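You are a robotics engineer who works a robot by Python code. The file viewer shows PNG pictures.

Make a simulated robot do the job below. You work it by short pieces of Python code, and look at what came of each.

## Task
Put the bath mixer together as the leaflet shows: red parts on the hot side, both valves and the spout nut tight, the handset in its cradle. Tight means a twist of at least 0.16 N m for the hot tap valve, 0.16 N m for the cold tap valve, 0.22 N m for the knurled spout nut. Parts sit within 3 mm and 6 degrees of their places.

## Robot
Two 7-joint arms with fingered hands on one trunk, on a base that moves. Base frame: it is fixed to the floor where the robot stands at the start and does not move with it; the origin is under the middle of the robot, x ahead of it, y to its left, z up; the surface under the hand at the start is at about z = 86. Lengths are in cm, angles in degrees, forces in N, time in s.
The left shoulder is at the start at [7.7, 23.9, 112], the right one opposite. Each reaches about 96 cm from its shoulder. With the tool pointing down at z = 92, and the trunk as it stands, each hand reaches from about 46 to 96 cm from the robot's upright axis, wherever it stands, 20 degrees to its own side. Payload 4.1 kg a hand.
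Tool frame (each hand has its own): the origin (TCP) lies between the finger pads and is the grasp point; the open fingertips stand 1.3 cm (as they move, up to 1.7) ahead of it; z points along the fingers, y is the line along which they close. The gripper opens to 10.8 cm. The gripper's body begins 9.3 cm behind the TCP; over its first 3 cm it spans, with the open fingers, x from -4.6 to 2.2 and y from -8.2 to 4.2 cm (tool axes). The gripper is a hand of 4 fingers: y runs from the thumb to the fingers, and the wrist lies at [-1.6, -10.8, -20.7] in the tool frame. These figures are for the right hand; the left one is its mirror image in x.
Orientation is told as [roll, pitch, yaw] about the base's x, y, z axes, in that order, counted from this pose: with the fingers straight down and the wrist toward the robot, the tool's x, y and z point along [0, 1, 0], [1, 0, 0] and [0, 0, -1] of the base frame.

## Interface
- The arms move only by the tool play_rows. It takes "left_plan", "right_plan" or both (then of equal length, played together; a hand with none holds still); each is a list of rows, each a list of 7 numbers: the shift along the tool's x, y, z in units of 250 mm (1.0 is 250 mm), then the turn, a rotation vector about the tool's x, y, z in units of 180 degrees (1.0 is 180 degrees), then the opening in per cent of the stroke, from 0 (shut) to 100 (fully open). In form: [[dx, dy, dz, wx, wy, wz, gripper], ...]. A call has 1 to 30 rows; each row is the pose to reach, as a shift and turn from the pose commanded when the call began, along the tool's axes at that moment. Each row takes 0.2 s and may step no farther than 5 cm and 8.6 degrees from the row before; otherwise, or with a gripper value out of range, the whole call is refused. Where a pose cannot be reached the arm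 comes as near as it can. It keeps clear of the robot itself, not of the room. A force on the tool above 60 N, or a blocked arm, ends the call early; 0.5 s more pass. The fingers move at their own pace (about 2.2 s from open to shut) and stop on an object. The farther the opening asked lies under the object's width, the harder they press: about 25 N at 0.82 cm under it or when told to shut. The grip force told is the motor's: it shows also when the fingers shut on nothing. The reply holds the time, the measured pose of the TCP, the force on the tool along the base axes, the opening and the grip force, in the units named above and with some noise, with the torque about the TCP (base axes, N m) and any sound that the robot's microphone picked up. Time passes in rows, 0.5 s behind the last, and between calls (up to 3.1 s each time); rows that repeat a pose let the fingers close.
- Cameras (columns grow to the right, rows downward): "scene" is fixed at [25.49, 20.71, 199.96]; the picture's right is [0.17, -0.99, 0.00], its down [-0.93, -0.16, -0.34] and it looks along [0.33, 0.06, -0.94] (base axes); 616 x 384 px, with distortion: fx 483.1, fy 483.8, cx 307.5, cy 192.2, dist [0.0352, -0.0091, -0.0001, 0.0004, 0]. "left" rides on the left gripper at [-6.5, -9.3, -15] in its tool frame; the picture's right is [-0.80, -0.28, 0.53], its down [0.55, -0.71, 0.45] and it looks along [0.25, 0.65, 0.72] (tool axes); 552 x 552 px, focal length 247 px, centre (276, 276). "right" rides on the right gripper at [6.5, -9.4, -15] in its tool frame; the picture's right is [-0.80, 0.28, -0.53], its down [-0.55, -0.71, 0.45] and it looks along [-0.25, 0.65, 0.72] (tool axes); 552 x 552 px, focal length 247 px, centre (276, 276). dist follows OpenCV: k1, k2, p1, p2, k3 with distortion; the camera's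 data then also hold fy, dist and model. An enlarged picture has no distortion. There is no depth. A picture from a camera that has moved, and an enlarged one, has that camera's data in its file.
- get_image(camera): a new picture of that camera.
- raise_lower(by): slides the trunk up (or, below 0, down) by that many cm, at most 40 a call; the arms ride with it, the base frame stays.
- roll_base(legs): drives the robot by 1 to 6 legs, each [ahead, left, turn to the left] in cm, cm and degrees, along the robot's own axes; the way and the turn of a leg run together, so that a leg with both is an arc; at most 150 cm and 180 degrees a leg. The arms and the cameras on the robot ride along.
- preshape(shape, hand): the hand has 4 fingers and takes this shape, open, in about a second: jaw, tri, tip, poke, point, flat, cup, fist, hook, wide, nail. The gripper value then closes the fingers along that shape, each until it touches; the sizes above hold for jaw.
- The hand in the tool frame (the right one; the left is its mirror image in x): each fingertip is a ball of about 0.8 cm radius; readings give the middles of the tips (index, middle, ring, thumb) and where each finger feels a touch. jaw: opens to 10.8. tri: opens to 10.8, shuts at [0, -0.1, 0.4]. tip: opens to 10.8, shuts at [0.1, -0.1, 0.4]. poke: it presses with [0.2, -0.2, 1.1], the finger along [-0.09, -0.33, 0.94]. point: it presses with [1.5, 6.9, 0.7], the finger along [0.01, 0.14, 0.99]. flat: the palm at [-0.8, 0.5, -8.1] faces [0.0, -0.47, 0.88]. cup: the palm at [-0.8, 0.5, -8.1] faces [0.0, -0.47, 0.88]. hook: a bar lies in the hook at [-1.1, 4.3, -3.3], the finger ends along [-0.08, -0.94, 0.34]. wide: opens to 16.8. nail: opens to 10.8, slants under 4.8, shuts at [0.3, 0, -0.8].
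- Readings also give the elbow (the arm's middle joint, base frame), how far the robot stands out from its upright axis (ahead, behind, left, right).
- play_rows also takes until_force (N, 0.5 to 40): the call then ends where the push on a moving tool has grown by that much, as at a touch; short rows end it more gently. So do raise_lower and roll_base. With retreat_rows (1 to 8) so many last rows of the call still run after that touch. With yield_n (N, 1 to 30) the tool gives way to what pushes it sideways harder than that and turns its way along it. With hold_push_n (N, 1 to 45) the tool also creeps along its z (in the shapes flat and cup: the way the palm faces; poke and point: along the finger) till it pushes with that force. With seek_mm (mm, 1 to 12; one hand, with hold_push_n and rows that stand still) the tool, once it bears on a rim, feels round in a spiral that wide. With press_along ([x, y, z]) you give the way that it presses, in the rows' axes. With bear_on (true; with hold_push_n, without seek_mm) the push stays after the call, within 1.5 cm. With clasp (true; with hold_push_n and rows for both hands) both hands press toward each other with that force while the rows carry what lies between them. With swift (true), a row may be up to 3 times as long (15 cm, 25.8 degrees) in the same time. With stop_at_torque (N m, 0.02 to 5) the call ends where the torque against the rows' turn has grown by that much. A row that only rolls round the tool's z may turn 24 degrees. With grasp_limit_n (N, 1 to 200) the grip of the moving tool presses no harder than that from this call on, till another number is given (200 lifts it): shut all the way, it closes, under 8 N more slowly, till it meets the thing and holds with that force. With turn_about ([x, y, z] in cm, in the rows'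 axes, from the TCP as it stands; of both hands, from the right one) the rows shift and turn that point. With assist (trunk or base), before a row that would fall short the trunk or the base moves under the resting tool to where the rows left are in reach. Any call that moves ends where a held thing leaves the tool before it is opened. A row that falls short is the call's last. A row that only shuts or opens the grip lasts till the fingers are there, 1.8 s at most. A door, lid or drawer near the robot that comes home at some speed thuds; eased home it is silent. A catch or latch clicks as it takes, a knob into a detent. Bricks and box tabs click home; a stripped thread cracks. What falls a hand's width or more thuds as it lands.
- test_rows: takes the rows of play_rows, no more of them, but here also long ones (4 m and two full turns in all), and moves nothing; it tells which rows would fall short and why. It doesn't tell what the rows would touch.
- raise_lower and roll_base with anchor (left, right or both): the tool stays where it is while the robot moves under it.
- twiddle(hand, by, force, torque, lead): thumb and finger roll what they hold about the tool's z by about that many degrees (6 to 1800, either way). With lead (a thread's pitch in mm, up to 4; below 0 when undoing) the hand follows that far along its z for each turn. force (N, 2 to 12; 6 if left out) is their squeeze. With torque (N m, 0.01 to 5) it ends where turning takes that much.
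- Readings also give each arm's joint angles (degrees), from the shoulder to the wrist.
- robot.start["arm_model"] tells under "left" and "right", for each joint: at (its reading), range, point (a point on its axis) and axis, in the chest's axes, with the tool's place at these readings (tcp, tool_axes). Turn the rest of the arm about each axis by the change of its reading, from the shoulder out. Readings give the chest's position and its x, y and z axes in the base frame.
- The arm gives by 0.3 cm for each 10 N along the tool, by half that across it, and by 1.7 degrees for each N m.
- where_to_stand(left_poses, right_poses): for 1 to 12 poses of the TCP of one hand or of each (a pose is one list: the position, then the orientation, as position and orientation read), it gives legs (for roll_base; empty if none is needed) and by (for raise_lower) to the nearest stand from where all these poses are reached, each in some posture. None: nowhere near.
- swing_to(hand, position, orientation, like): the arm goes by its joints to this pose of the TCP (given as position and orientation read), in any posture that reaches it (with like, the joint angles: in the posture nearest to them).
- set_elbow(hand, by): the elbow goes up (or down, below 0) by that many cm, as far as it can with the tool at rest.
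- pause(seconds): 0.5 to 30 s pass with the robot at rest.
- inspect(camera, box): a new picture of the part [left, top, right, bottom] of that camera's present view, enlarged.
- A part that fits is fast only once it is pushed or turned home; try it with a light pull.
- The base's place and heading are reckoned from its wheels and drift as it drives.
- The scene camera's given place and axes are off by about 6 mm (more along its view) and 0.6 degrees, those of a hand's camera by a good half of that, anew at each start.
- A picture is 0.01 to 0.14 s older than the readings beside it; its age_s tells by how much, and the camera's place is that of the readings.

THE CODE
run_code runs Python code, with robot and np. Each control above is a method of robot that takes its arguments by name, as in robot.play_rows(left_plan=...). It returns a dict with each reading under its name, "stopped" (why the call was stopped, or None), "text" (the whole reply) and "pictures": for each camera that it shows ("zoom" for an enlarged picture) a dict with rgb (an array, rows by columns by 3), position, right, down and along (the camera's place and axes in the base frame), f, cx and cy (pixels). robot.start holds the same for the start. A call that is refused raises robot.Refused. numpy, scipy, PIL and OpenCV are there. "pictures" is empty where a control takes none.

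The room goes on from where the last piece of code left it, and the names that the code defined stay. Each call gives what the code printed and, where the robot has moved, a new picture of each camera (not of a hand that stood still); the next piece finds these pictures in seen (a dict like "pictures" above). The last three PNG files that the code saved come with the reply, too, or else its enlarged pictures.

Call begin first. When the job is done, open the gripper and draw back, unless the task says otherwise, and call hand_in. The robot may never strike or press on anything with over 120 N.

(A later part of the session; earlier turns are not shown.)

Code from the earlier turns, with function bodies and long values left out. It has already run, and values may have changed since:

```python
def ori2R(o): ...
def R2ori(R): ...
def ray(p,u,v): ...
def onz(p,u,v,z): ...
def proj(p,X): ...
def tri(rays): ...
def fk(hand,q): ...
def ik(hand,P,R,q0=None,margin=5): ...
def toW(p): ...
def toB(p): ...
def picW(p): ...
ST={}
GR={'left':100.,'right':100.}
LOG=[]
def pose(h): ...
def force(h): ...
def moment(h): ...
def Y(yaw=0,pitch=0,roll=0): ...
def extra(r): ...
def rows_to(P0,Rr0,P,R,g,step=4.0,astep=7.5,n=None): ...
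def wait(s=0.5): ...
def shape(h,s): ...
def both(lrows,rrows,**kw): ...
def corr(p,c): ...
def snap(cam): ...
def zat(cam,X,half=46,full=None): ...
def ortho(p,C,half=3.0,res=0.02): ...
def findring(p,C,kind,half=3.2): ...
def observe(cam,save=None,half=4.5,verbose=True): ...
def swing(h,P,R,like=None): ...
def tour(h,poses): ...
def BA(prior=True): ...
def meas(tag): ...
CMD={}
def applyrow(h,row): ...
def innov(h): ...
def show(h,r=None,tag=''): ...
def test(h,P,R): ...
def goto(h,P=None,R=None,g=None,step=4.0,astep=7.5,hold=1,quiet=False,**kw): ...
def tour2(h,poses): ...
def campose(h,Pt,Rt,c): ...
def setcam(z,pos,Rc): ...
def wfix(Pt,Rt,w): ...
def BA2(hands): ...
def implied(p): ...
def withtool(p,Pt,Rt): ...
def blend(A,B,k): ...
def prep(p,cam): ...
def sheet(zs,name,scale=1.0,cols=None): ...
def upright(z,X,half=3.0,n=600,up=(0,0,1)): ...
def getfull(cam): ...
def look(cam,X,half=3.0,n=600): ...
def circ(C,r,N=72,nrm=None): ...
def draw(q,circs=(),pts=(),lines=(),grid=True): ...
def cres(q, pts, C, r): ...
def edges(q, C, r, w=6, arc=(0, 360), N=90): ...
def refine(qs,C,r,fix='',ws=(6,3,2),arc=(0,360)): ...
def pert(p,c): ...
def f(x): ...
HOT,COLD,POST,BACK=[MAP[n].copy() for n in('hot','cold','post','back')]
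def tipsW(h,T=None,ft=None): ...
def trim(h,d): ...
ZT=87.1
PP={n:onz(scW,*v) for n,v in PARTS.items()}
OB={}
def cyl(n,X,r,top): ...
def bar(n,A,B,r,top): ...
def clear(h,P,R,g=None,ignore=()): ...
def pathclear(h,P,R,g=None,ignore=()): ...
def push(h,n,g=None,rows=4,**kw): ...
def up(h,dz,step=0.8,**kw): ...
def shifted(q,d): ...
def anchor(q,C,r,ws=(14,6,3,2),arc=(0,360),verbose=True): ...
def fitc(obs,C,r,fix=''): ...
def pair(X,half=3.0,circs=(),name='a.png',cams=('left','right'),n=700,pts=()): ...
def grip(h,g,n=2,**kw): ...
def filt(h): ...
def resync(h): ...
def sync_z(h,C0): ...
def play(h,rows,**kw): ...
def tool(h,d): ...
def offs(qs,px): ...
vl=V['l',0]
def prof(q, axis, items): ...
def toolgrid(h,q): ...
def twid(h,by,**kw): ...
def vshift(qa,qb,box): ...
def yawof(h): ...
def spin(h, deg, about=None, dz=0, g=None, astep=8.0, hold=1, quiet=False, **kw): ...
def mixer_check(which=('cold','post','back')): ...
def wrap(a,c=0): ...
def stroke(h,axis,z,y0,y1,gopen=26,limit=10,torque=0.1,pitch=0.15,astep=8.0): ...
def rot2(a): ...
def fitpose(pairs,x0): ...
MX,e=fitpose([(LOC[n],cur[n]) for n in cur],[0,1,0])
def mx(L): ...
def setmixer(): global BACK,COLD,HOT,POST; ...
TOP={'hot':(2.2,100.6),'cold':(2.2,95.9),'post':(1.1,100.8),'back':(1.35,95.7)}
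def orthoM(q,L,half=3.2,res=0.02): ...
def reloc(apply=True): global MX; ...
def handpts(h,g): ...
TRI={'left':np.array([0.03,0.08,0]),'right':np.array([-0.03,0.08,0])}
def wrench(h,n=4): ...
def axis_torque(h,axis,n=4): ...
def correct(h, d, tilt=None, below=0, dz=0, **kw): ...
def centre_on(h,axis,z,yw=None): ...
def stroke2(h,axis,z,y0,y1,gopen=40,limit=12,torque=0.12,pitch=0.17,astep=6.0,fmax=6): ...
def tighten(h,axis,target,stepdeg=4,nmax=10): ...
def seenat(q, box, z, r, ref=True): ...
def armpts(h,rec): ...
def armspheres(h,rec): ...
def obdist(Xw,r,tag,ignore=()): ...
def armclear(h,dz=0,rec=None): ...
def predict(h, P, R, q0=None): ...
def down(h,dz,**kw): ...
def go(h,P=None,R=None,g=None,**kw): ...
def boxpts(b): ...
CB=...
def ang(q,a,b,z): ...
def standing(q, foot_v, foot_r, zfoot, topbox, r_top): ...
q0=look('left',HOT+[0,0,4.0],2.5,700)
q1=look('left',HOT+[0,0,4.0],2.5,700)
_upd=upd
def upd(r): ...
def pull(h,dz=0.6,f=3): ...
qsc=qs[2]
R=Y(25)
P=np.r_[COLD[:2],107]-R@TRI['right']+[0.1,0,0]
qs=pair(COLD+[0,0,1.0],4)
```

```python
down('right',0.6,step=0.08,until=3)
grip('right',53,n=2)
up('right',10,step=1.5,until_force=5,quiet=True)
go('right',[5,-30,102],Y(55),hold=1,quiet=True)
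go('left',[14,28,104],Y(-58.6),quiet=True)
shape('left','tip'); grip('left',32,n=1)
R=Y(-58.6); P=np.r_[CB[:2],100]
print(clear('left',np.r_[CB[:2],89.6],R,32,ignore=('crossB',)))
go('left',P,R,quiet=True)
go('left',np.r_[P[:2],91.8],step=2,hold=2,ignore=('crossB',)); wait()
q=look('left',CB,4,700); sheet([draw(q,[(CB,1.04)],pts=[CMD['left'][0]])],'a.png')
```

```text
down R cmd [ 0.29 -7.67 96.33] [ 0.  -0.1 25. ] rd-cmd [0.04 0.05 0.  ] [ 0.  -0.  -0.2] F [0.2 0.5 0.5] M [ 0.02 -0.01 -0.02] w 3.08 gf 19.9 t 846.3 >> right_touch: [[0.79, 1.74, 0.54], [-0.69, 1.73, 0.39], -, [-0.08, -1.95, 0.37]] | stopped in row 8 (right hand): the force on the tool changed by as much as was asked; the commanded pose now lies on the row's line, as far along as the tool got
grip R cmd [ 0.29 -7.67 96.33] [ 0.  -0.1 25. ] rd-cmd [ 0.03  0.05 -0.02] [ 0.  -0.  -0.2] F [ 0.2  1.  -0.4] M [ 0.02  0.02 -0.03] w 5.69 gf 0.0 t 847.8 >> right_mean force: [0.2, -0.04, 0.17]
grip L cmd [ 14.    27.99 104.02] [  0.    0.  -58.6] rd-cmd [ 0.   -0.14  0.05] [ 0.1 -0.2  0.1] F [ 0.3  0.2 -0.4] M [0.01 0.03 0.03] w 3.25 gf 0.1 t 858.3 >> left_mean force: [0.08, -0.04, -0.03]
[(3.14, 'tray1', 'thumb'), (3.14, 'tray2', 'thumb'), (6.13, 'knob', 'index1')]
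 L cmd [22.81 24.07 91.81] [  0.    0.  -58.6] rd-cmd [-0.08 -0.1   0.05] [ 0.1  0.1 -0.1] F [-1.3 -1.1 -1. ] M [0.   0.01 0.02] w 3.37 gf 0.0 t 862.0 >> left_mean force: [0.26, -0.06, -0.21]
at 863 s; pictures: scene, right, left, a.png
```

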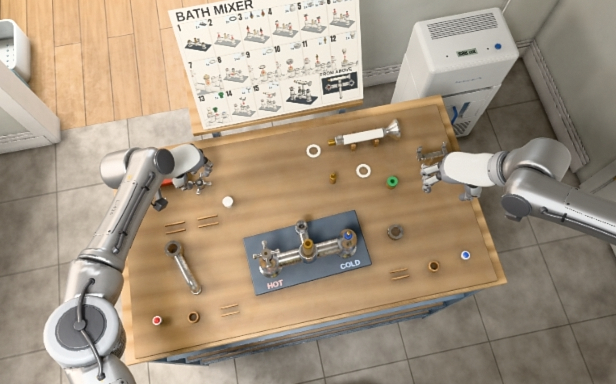

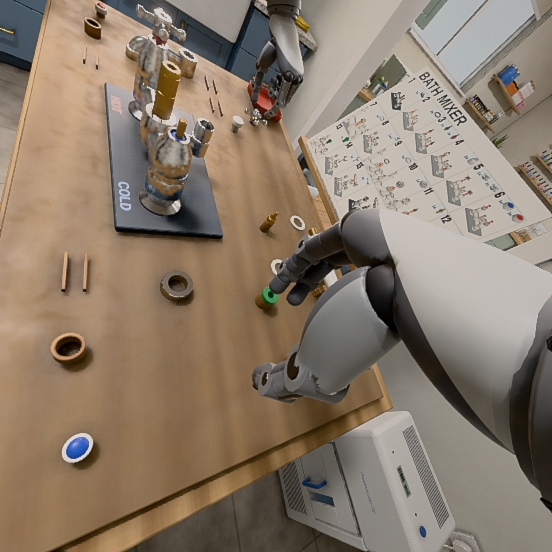

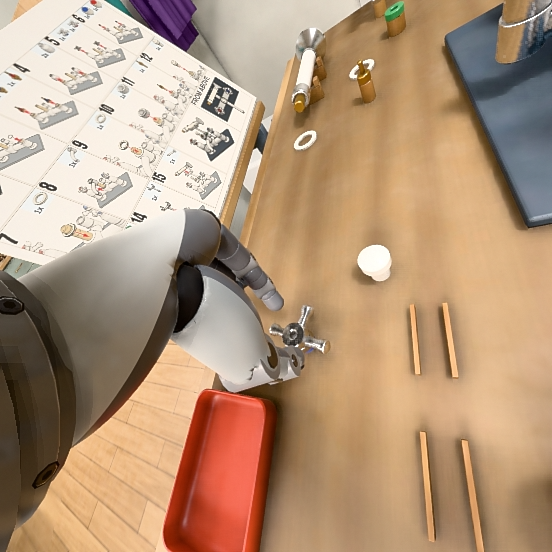

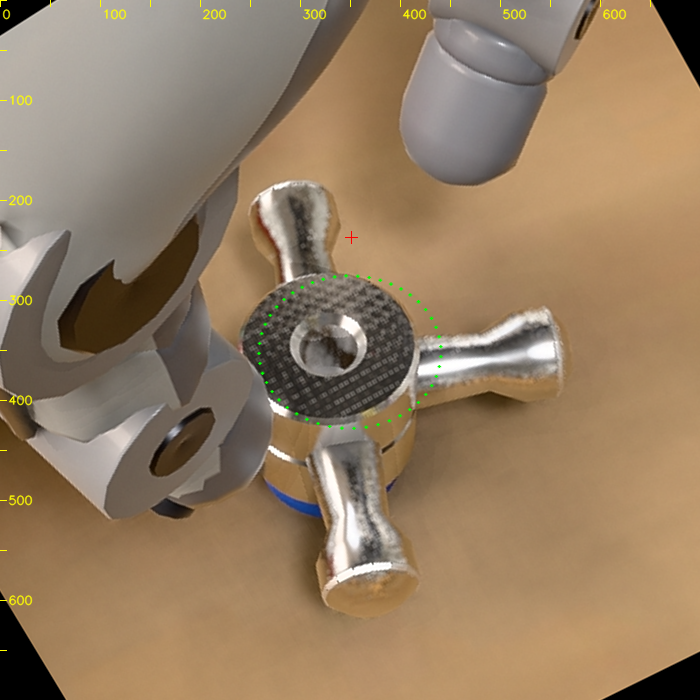

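```python
CB=seenat(q,(238,420,271,424),89.65,1.04,ref=False)
goto('left',np.r_[CB[:2],91.3]-tool('left',[-0.03,-0.05,0]),hold=1,quiet=True)
down('left',1.68,step=0.25)
grip('left',0,n=4,grasp_limit_n=14)
up('left',3,step=0.6,hold=1,until_force=8)
del OB['crossB']
up('left',109-CMD['left'][0][2],step=2,quiet=True)
R=Y(MX[2]-45)
go('left',np.r_[COLD[:2],109]-R@np.array([-0.03,-0.05,0]),R,step=2.5,astep=4)
goto('left',CMD['left'][0]-[0,0,5.1],step=0.8,hold=2); wait()
print(armclear('left',-3))
qs=pair(COLD+[0,0,6.0],4,n=800)
```

```text
seen [22.98 24.28 89.66] r 1.043 res 0.0022
down L cmd [23.03 24.26 89.63] [  0.    0.  -58.6] rd-cmd [-0.06  0.06  0.09] [-0.   0.  -0.1] F [ 0.7 -0.3 -0.1] M [-0.01 -0.03 -0.03] w 3.37 gf 0.1 t 865.1 >> left_mean force: [0.25, 0.14, 0.25]
grip L cmd [23.03 24.26 89.63] [  0.    0.  -58.6] rd-cmd [-0.04  0.07  0.09] [-0.   0.  -0.1] F [ 0.2 -0.3  0.5] M [ 0.02 -0.02  0.01] w 1.87 gf 6.1 t 867.0 >> left_mean force: [0.21, -0.07, 0.14] | left_touch: [[-0.17, 0.91, 0.44], -, -, [0.08, -1.05, 0.29]]
 L cmd [23.02 24.25 92.62] [  0.    0.  -58.6] rd-cmd [-0.09 -0.04 -0.13] [-0.   0.  -0.1] F [ 1.   1.3 -0.7] M [ 0.01  0.02 -0.03] w 1.76 gf 13.9 t 868.9 >> left_touch: [[-0.08, 1.0, 0.43], -, -, [0.08, -1.13, 0.33]]
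 L cmd [  0.36  -7.68 108.99] [  0.    0.  -41.3] rd-cmd [ 0.05  0.09 -0.1 ] [ 0.3  0.  -0.2] F [-0.3 -0.5 -1.3] M [-0.05  0.04 -0.02] w 1.74 gf 13.6 t 876.7 >> left_touch: [[-0.03, 0.98, 0.4], -, -, [0.16, -1.05, 0.3]]
 L cmd [  0.36  -7.67 103.88] [  0.    0.  -41.4] rd-cmd [-0.05  0.08 -0.11] [ 0.2  0.  -0.1] F [ 0.1 -0.9 -0.4] M [-0.01  0.    0.01] w 1.74 gf 13.9 t 878.7 >> left_mean force: [-0.07, -0.27, -1.05] | left_touch: [[-0.19, 1.02, 0.38], -, -, [0.05, -1.01, 0.35]]
[(13.37, 'hot', 'forearm'), (16.69, 'post', 'forearm')]
at 879 s; pictures: scene, left, a.png
```

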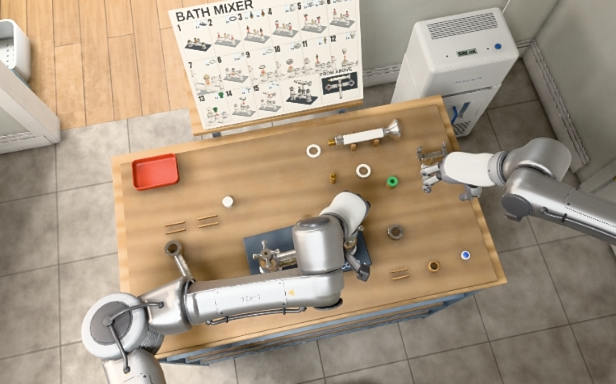

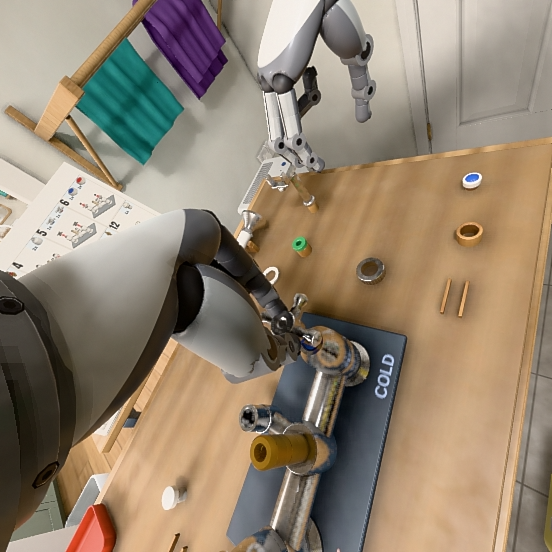

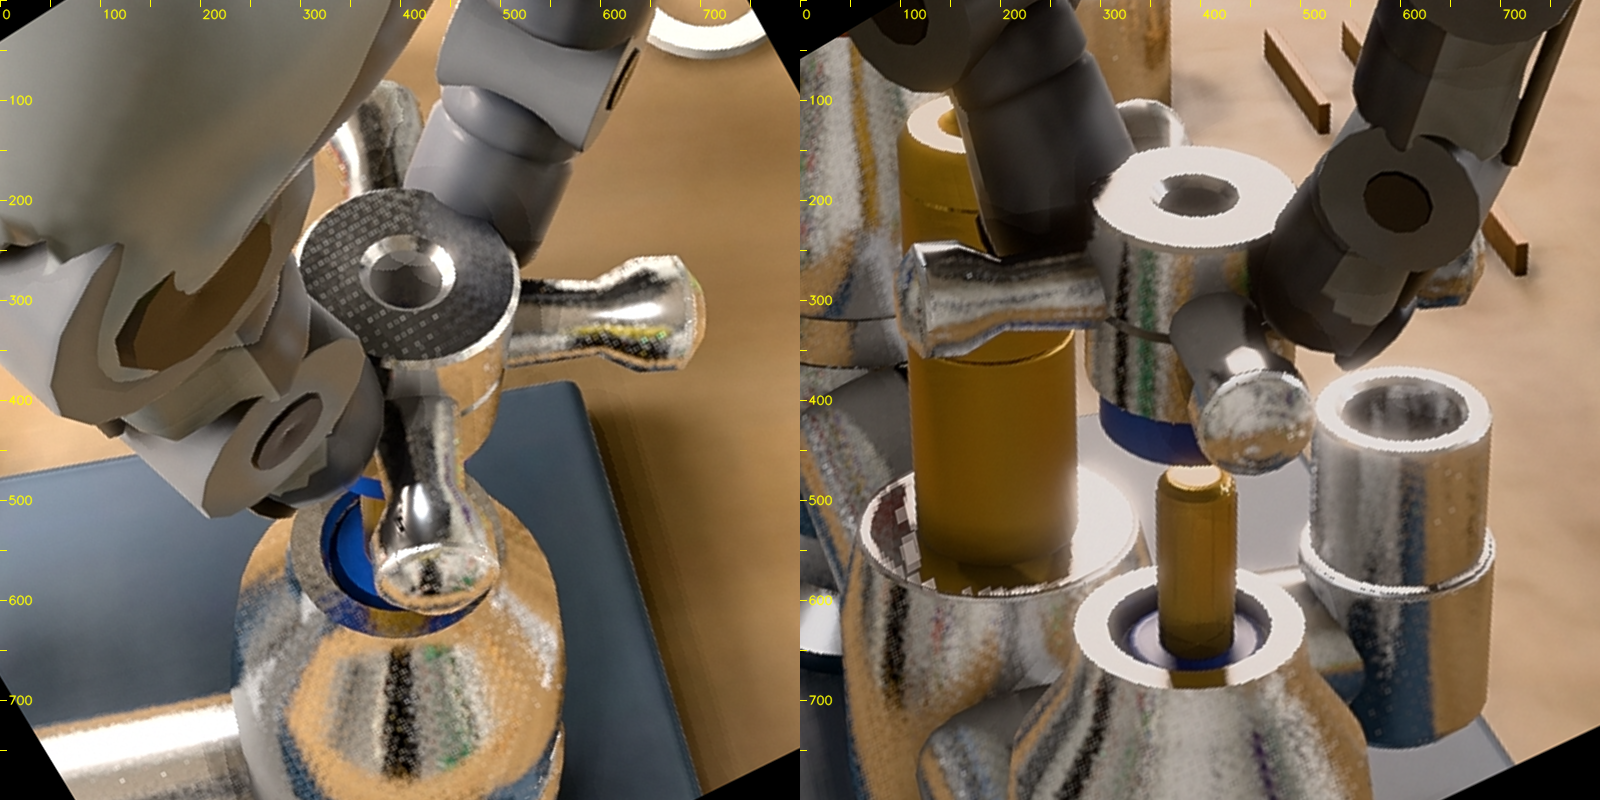

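```python
d=offs(qs,[-4,-6]); t=offs(qs,[11,6])/2.5; print(d,np.degrees(t))
correct('left',d,t*0.7,below=2.55,dz=-0.3); wait()
qs=pair(COLD+[0,0,5.8],3.4,n=800,name='b.png')
down('left',2.4,step=0.1,until=3)
qs=pair(COLD+[0,0,5.0],3.4,n=800)
print('arms',ang(qs[0],(700,370),(400,350),101.0))
```

```text
[-0.05  0.05  0.  ] [ 0.78 -2.65  0.  ]
 L cmd [  0.38  -7.64 103.58] [ -1.   -1.6 -41.3] rd-cmd [-0.04  0.05 -0.11] [ 0.   0.  -0.2] F [-0.2  0.4 -0.4] M [0.   0.03 0.02] w 1.83 gf 14.1 t 880.5 >> left_mean force: [-0.17, -0.15, -0.74] | left_touch: [[-0.04, 1.02, 0.41], -, -, [0.09, -1.09, 0.21]]
   *** 886.0 ['heard: snap']
down L cmd [  0.38  -7.64 101.66] [ -1.   -1.6 -41.3] rd-cmd [0.04 0.02 0.  ] [ 0.   0.  -0.2] F [1.2 0.7 3.6] M [ 0.02 -0.02 -0.01] w 1.79 gf 13.5 t 886.0 >> left_touch: [[-0.09, 1.01, 0.35], -, -, [0.1, -1.03, 0.31]] | heard: snap | stopped in row 22 (left hand): the force on the tool changed by as much as was asked; the commanded pose now lies on the row's line, as far along as the tool got
arms (np.float64(74.6), np.float64(2.55))
at 886 s; pictures: scene, left, b.png, a.png
```

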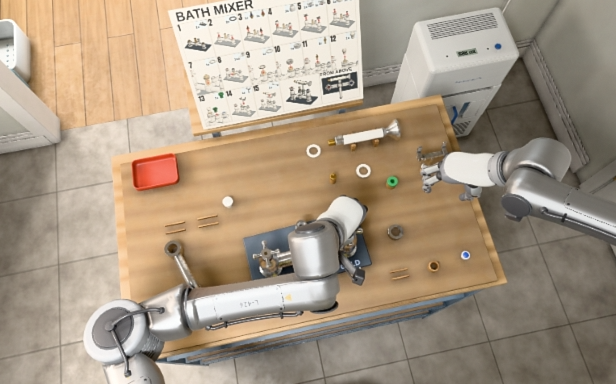

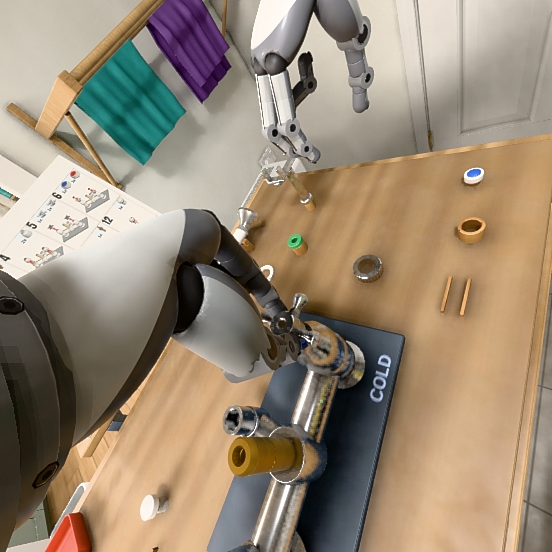

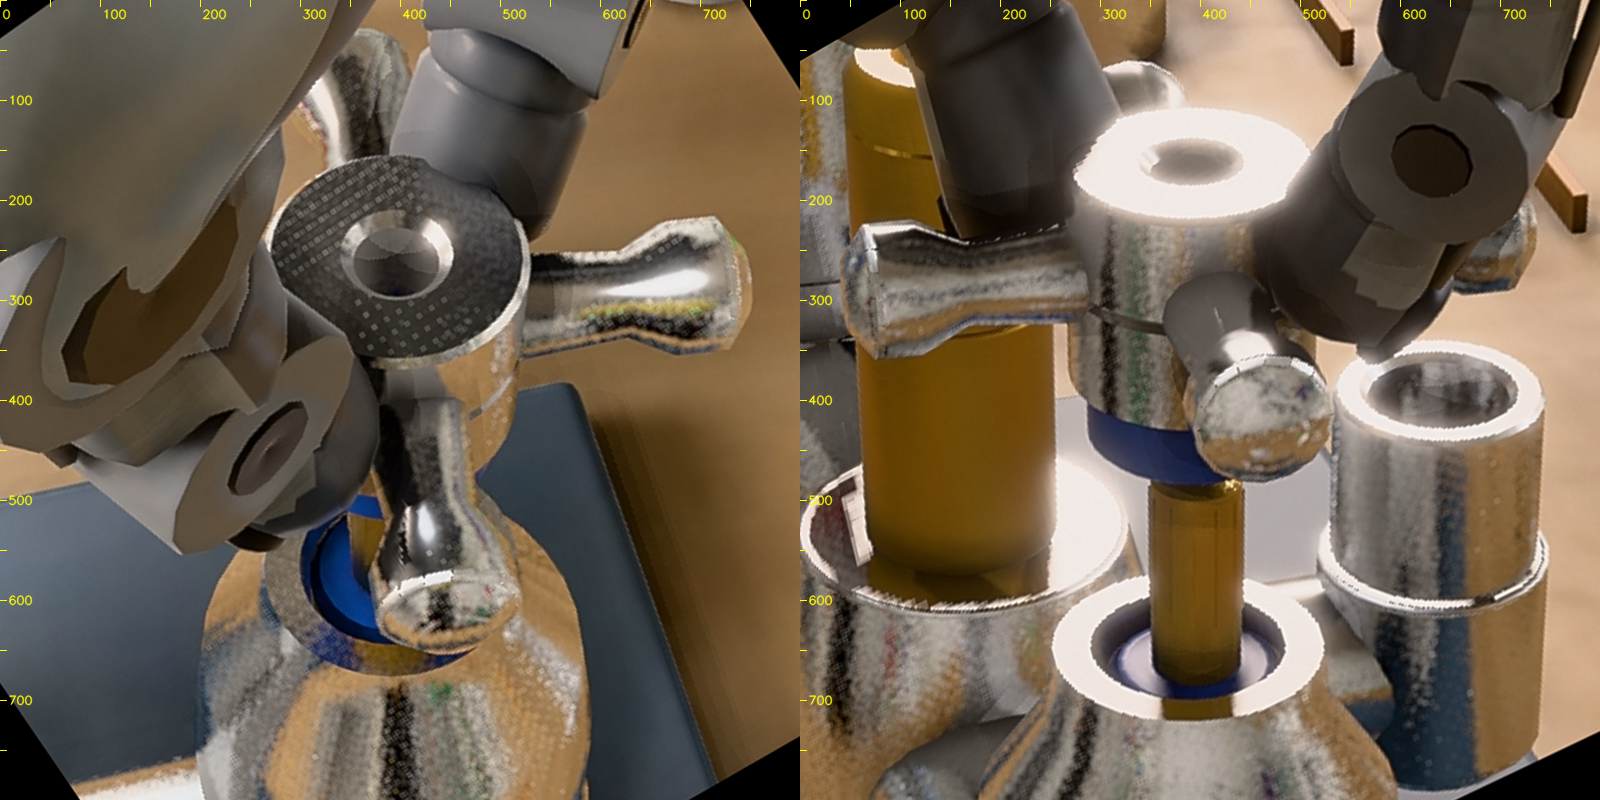

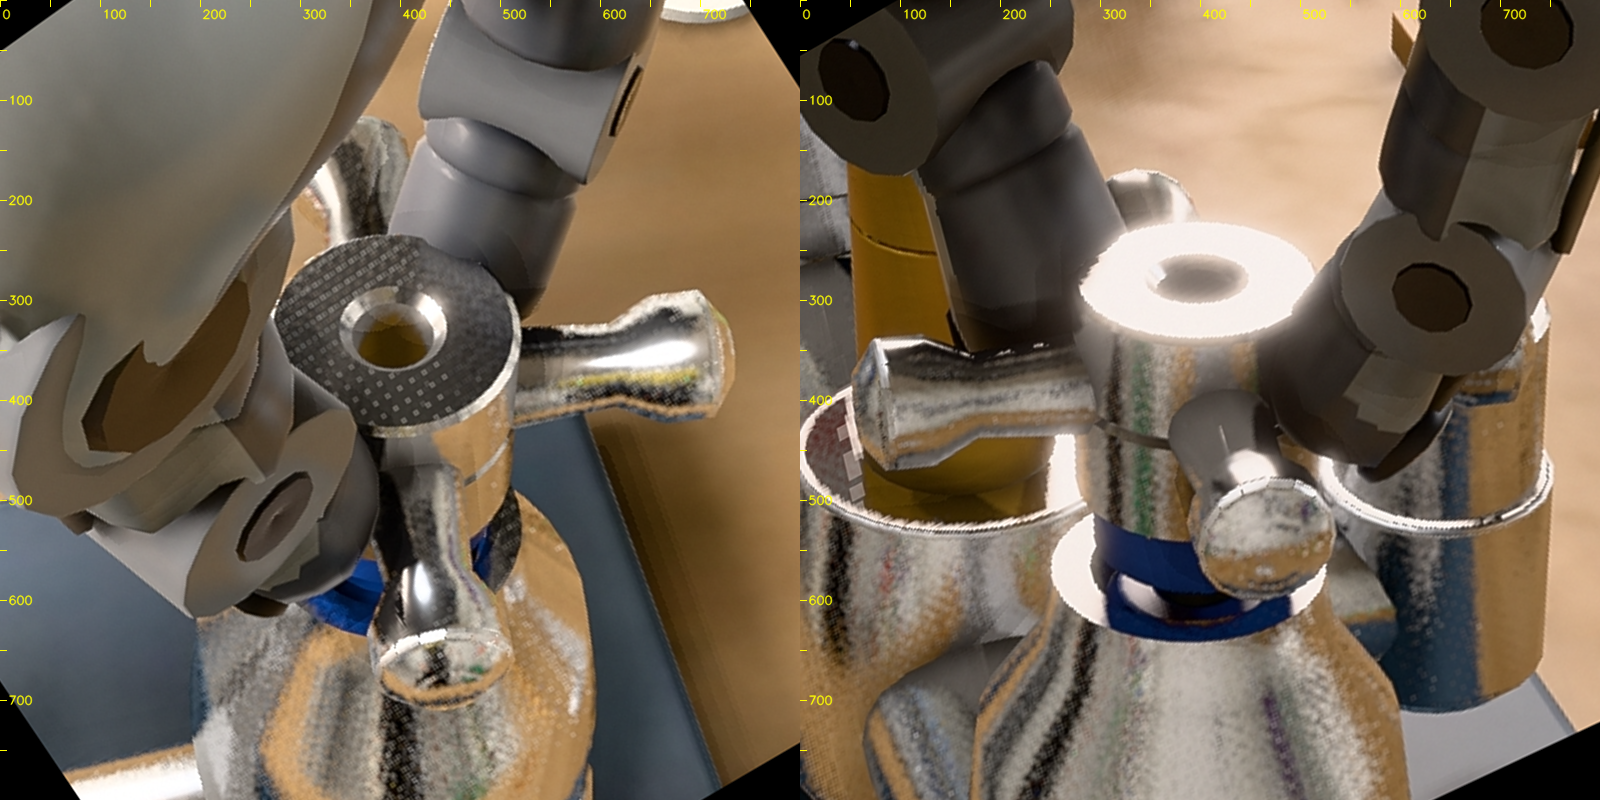

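```python
grip('left',34,n=2)
up('left',7,step=1.0,until_force=5,quiet=True)
TOP['cold']=(2.9,101.7); setmixer()
go('left',[-4,26,108],Y(-25),g=30,quiet=True)
go('right',[-4,-26,106],Y(25),quiet=True); shape('right','tip'); grip('right',30,n=1)
reloc()
qa=look('scene',HOT+[0,0,5.2],4,600); qb=look('scene',COLD+[0,0,5.2],4,600)
def cross(C,a,L=2.8): return [(C+rot2(a+k)@[L,0,0],C-rot2(a+k)@[L,0,0]) for k in(0,90)]
sheet([draw(qa,lines=cross(HOT+[0,0,5.2],MX[2])),draw(qb,lines=cross(COLD+[0,0,5.2],MX[2]))],'b.png')
go('left',np.r_[PP['capR'][:2],104],Y(-20),quiet=True); go('left',np.r_[PP['capR'][:2],91.5],step=2,hold=2)
go('right',np.r_[PP['capB'][:2],104],Y(20),quiet=True); go('right',np.r_[PP['capB'][:2],91.5],step=2,hold=2); wait()
ql=look('left',np.r_[PP['capR'][:2],88.5],3,700); qr=look('right',np.r_[PP['capB'][:2],88.5],3,700)
sheet([draw(ql),draw(qr)],'a.png')
prof(vl,np.r_[PP['capB'][:2],88],dict(holderfoot=(211,317,266),capbot=(190,336,228),captop=(190,336,182),dome=(208,317,166)))
```

```text
grip L cmd [  0.38  -7.64 101.66] [ -1.   -1.6 -41.3] rd-cmd [ 0.02 -0.07 -0.05] [ 0.   0.  -0.2] F [ 0.5 -0.4 -0.4] M [-0.01 -0.02  0.03] w 3.93 gf 0.0 t 887.7 >> left_mean force: [0.06, 0.41, 0.56]
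grip R cmd [ -3.99 -26.   105.94] [-0. -0. 25.] rd-cmd [-0.07  0.1  -0.07] [-0.  -0.1 -0. ] F [-0.2  0.7  0.7] M [0.02 0.02 0.02] w 2.72 gf 0.0 t 899.4 >> right_mean force: [-0.04, -0.2, 0.03]
  mark H moved [0.0, 0.002] 1.0
  mark C moved [0.0, 0.004] 1.0
  mixer [-0.279, 1.308, 3.665]
 L cmd [-7.63 37.46 91.47] [ -0.   0. -20.] rd-cmd [-0.12 -0.06 -0.1 ] [-0.1  0.   0.1] F [ 0.1 -0.  -0.5] M [0.   0.   0.03] w 3.23 gf 0.0 t 902.9 >> left_mean force: [0.15, 0.38, -0.35]
 R cmd [ -6.94 -34.76  91.52] [-0. -0. 20.] rd-cmd [-0.08 -0.01  0.07] [-0.1 -0.1 -0.2] F [0.  0.1 0.5] M [ 0.03 -0.02  0.02] w 2.91 gf 0.1 t 906.6 >> right_mean force: [0.03, 0.22, 0.2]
   holderfoot z 86.87 r 0.702
   capbot z 87.62 r 0.960
   captop z 88.32 r 0.954
   dome z 88.42 r 0.712
at 907 s; pictures: scene, right, left, b.png, a.png
```

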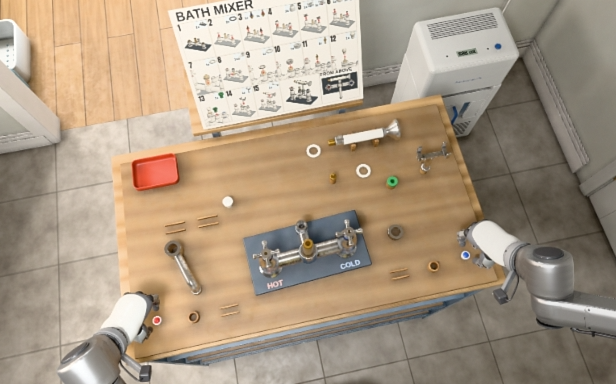

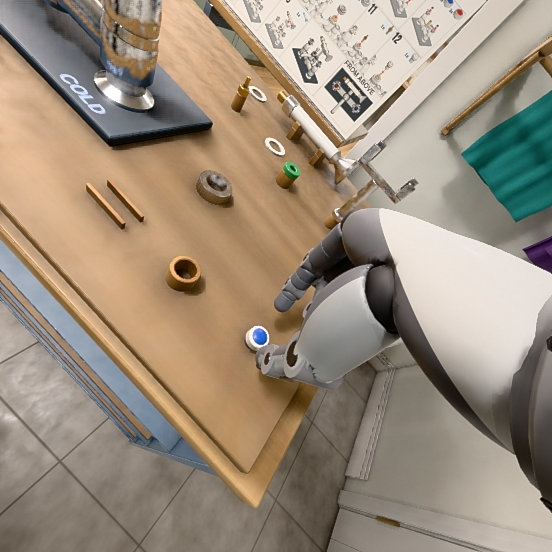

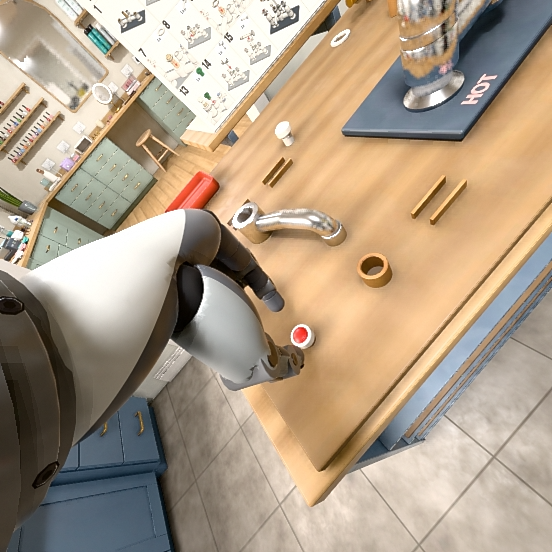

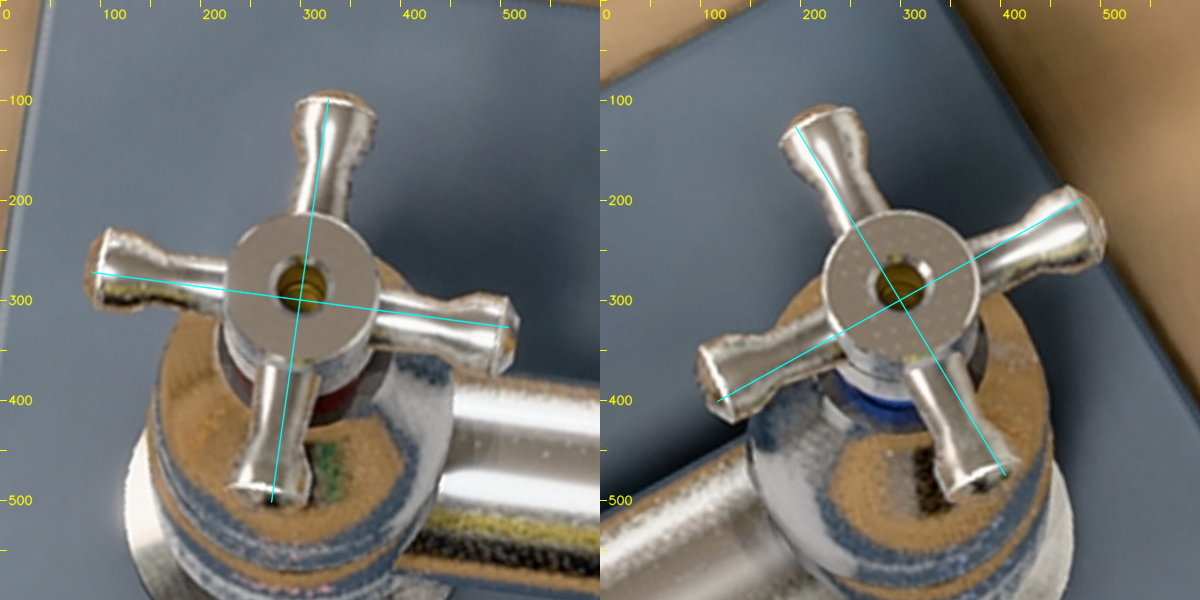

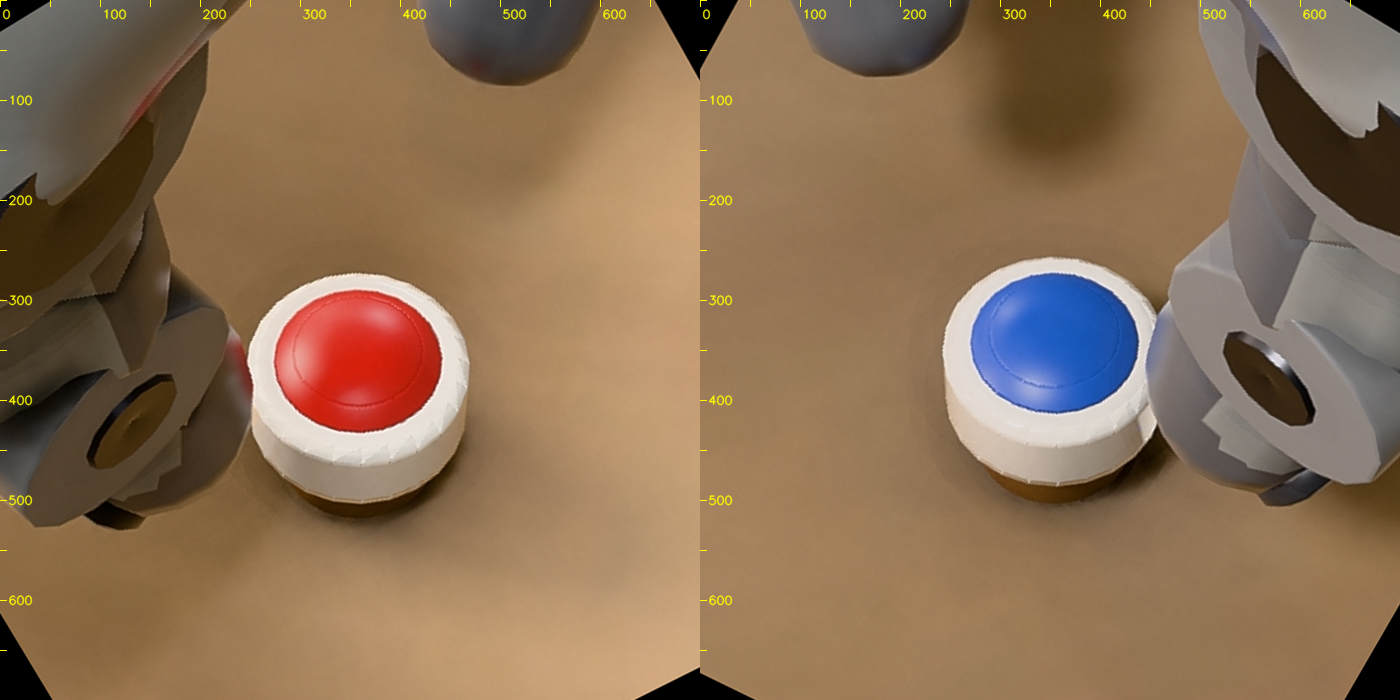

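```python
import inspect as _i
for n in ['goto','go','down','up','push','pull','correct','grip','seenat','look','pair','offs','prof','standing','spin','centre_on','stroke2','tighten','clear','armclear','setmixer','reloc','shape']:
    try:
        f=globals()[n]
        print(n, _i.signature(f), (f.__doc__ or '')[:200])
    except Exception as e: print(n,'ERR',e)
print(CMD)
print(OB.keys()); print(TOP)
print(seenat(ql,(275,441,290,432),88.65,0.71,'left'))
```

```text
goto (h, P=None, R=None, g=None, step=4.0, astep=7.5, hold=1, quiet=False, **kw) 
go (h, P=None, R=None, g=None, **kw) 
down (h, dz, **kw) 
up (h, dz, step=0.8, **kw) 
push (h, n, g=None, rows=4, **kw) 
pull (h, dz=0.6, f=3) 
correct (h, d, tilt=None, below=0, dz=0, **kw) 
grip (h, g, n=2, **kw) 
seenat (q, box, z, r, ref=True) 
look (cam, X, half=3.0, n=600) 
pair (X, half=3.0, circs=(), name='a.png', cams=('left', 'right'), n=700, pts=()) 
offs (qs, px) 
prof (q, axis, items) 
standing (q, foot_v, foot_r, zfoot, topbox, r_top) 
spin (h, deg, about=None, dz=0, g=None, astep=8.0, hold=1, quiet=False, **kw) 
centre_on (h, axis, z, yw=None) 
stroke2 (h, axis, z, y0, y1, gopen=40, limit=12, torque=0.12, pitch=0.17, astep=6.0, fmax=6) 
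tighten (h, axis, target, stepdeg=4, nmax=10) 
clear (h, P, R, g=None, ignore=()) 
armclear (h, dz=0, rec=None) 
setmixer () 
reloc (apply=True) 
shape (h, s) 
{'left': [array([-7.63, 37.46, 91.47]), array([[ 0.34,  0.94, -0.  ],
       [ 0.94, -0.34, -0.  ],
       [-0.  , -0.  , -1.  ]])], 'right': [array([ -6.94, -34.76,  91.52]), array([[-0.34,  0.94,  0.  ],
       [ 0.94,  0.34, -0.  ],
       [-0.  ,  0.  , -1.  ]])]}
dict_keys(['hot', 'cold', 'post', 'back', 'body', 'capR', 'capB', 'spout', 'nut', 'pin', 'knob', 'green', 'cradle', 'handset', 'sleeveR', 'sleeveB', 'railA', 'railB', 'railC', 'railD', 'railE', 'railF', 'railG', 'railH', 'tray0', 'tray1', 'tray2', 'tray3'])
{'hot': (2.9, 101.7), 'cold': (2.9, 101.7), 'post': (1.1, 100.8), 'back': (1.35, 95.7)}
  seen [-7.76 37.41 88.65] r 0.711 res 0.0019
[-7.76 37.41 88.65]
at 907 s; pictures: none, as the robot has not moved
```

```python
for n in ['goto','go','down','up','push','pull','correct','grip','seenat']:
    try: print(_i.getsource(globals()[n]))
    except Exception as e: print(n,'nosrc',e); 
print(seenat(qr,(271,438,273,413),88.65,0.71,'right'))
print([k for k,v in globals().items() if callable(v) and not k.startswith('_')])
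```

```text
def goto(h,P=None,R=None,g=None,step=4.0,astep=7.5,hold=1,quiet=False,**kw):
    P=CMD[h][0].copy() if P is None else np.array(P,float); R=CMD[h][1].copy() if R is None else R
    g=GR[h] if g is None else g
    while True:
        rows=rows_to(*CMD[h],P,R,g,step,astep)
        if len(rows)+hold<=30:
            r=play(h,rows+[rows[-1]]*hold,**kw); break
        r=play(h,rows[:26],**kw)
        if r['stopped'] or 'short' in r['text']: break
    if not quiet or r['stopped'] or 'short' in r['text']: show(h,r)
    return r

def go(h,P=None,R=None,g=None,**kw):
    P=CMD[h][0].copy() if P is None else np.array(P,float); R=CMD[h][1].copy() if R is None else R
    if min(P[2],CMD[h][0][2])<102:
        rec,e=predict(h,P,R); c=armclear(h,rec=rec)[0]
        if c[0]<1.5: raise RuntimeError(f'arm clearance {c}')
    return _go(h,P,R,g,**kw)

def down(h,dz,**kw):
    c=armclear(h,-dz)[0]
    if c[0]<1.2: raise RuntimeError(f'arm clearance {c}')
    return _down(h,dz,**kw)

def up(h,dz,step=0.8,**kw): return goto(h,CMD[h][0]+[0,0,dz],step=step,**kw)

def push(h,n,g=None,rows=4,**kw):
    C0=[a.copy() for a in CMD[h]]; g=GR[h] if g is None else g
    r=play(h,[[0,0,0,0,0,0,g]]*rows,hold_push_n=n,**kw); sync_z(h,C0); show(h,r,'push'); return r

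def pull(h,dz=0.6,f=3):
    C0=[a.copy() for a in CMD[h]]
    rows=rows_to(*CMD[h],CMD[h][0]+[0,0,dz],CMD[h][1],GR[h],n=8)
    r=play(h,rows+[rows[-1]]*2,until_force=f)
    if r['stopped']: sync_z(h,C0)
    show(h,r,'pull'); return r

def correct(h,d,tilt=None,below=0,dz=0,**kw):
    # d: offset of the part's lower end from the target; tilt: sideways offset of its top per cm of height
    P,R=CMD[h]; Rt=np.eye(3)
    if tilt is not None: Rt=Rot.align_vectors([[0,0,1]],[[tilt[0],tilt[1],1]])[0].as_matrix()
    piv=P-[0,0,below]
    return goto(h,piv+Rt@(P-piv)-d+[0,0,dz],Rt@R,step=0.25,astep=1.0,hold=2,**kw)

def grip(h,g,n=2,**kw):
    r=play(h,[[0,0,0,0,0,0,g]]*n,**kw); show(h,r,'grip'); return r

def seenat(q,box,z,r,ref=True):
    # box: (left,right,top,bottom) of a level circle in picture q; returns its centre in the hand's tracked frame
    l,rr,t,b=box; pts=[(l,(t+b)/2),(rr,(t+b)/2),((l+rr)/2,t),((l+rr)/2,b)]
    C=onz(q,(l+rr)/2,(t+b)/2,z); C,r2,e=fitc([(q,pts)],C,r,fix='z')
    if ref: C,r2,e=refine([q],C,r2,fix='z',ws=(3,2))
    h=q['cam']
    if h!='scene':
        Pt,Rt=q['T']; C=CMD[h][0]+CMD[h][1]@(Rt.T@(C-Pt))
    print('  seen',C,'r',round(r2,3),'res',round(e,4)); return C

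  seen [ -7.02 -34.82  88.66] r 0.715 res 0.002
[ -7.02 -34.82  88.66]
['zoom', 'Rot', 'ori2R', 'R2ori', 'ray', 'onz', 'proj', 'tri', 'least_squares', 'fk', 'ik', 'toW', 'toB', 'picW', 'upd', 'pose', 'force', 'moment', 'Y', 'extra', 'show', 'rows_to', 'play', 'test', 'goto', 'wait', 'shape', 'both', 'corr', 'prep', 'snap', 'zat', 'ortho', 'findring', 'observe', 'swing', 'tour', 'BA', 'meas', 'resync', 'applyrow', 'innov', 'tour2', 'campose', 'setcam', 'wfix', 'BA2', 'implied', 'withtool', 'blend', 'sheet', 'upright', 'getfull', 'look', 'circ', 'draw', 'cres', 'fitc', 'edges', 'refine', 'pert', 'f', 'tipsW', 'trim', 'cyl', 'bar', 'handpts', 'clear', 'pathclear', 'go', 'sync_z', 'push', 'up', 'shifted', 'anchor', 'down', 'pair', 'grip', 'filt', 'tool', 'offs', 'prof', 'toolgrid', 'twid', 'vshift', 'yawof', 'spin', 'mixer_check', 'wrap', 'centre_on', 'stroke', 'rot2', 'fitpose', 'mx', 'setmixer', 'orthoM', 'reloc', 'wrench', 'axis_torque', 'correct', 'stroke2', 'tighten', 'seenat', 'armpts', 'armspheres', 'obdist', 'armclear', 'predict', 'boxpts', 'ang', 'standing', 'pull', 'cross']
at 907 s; pictures: none, as the robot has not moved
```

```python
ql=look('left',[-7.76,37.41,88.5],3,700); qr=look('right',[-7.02,-34.82,88.5],3,700)
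sheet([draw(ql),draw(qr)],'a.png')
s=getfull('scene'); sheet([s],'b.png',2.0)
```

```text
at 907 s; pictures: a.png, b.png
```

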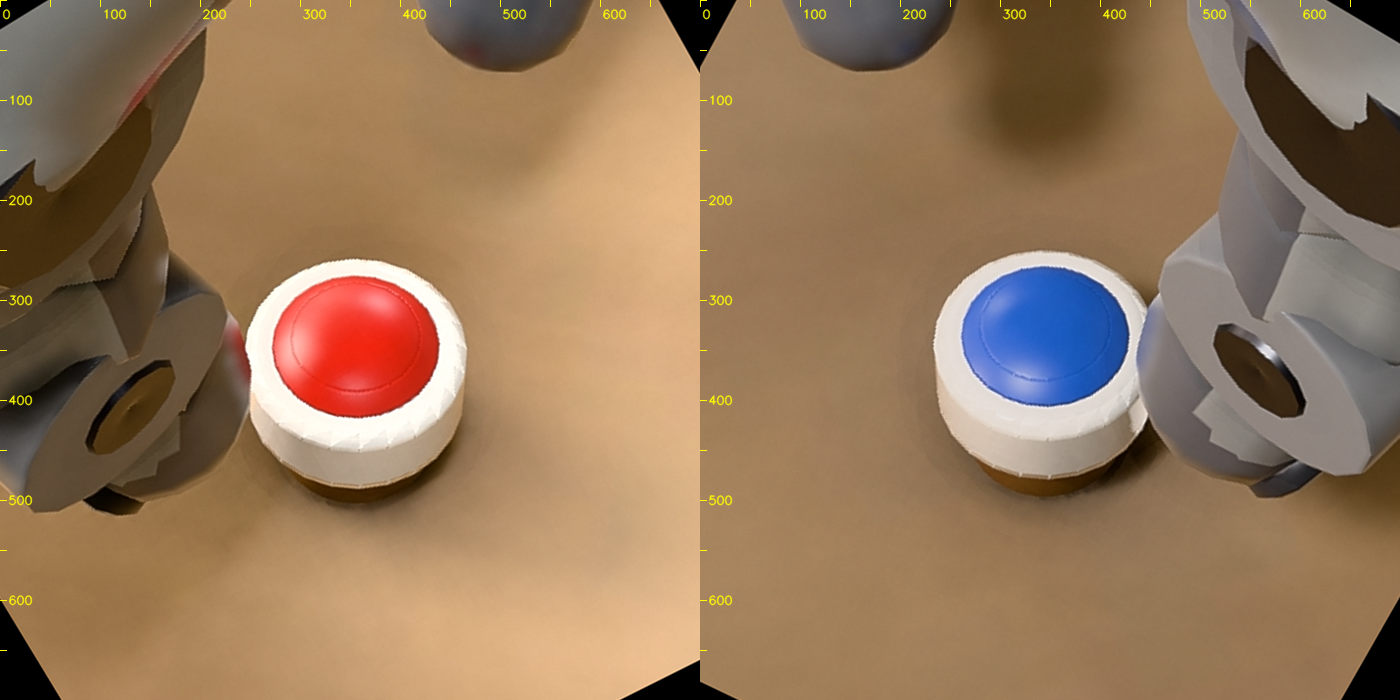

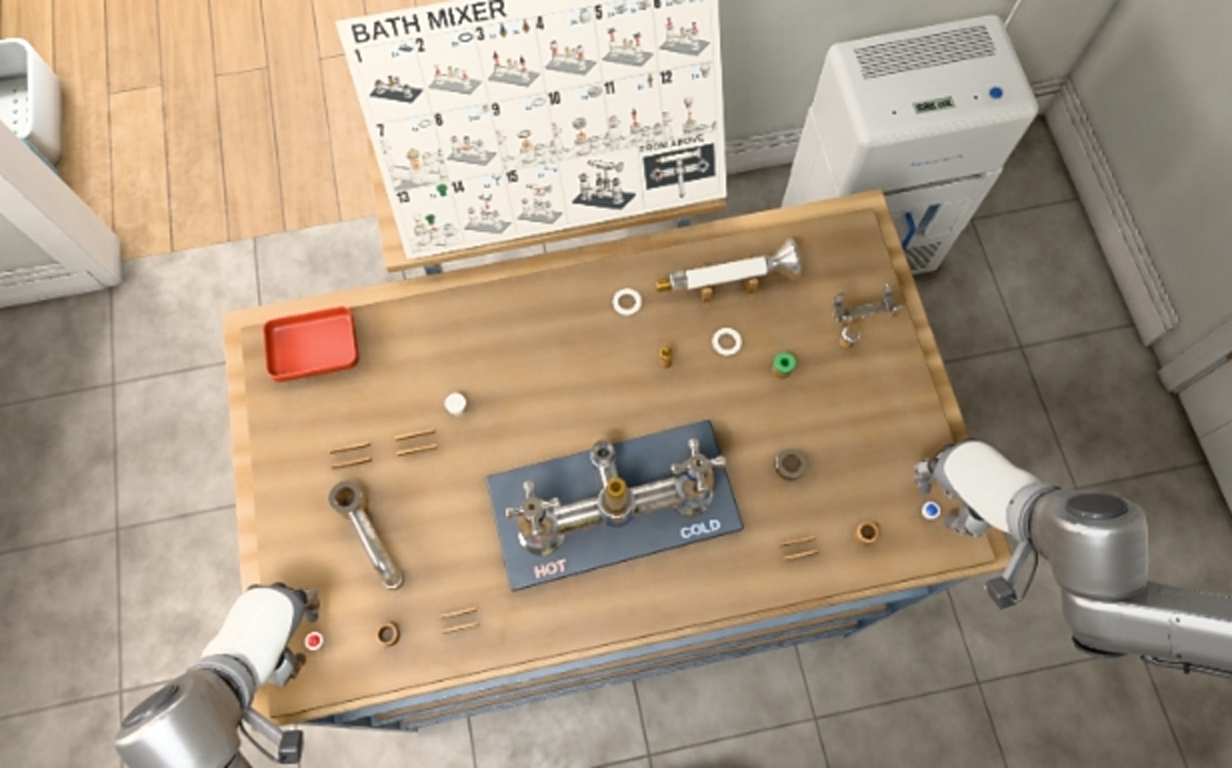

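```python
for q,fv,b in((ql,503,(273,439,275,417)),(qr,497,(261,429,266,406))):
    for fr in(0.7,0.8): print(standing(q,fv,fr,ZT,b,0.712))
    seenat(q,b,88.65,0.71)
    prof(q,seenat(q,b,88.65,0.71),{'white bottom':(249,467,488) if q is ql else (233,452,477)})
```

```text
[-7.79 37.35 88.64]
[-7.69 37.37 88.48]
  seen [-7.76 37.41 88.65] r 0.71 res 0.0019
  seen [-7.76 37.41 88.65] r 0.71 res 0.0019
   white bottom z 87.79 r 0.961
[ -6.97 -34.8   88.66]
[ -6.87 -34.82  88.51]
  seen [ -7.02 -34.82  88.66] r 0.715 res 0.002
  seen [ -7.02 -34.82  88.66] r 0.715 res 0.002
   white bottom z 87.97 r 0.958
at 907 s; pictures: none, as the robot has not moved
```

```python
CR=np.array([-7.76,37.40,88.65]); CB=np.array([-7.0,-34.82,88.65])
for h,C in(('left',CR),('right',CB)):
    centre_on(h,C,91.3)
    down(h,CMD[h][0][2]-88.62,step=0.3,until=3)
ql=look('left',CR-[0,0,.3],3,700); qr=look('right',CB-[0,0,.3],3,700)
sheet([draw(ql,[(CR,0.71)]),draw(qr,[(CB,0.71)])],'a.png')
for h in('left','right'): print([ (k,v) for k,v in ST.items() if k.startswith(h) and ('tip' in k or 'touch' in k)])
```

```text
down L cmd [-7.73 37.51 88.62] [ -0.  -0. -20.] rd-cmd [-0.07 -0.08 -0.01] [-0.1  0.   0.1] F [ 0.5 -0.1 -0.1] M [-0.02 -0.    0.01] w 3.23 gf 0.1 t 910.0 >> left_mean force: [0.05, 0.11, 0.3]
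down R cmd [ -6.96 -34.93  88.65] [-0. -0. 20.] rd-cmd [0.01 0.03 0.15] [-0.1 -0.1 -0.2] F [-0.4  0.3  0.5] M [-0.02 -0.   -0.02] w 2.91 gf 0.0 t 912.9 >> right_mean force: [0.26, -0.05, 0.05]
[('left_fingertips', [[0.01, 2.32, 0.39], [0.95, -0.33, -5.08], [2.68, -0.79, -5.91], [0.22, -2.49, 0.26]])]
[('right_fingertips', [[-0.03, 2.32, 0.44], [-1.0, -0.33, -5.14], [-2.66, -0.84, -6.01], [-0.13, -2.31, 0.33]])]
at 913 s; pictures: scene, right, left, a.png
```

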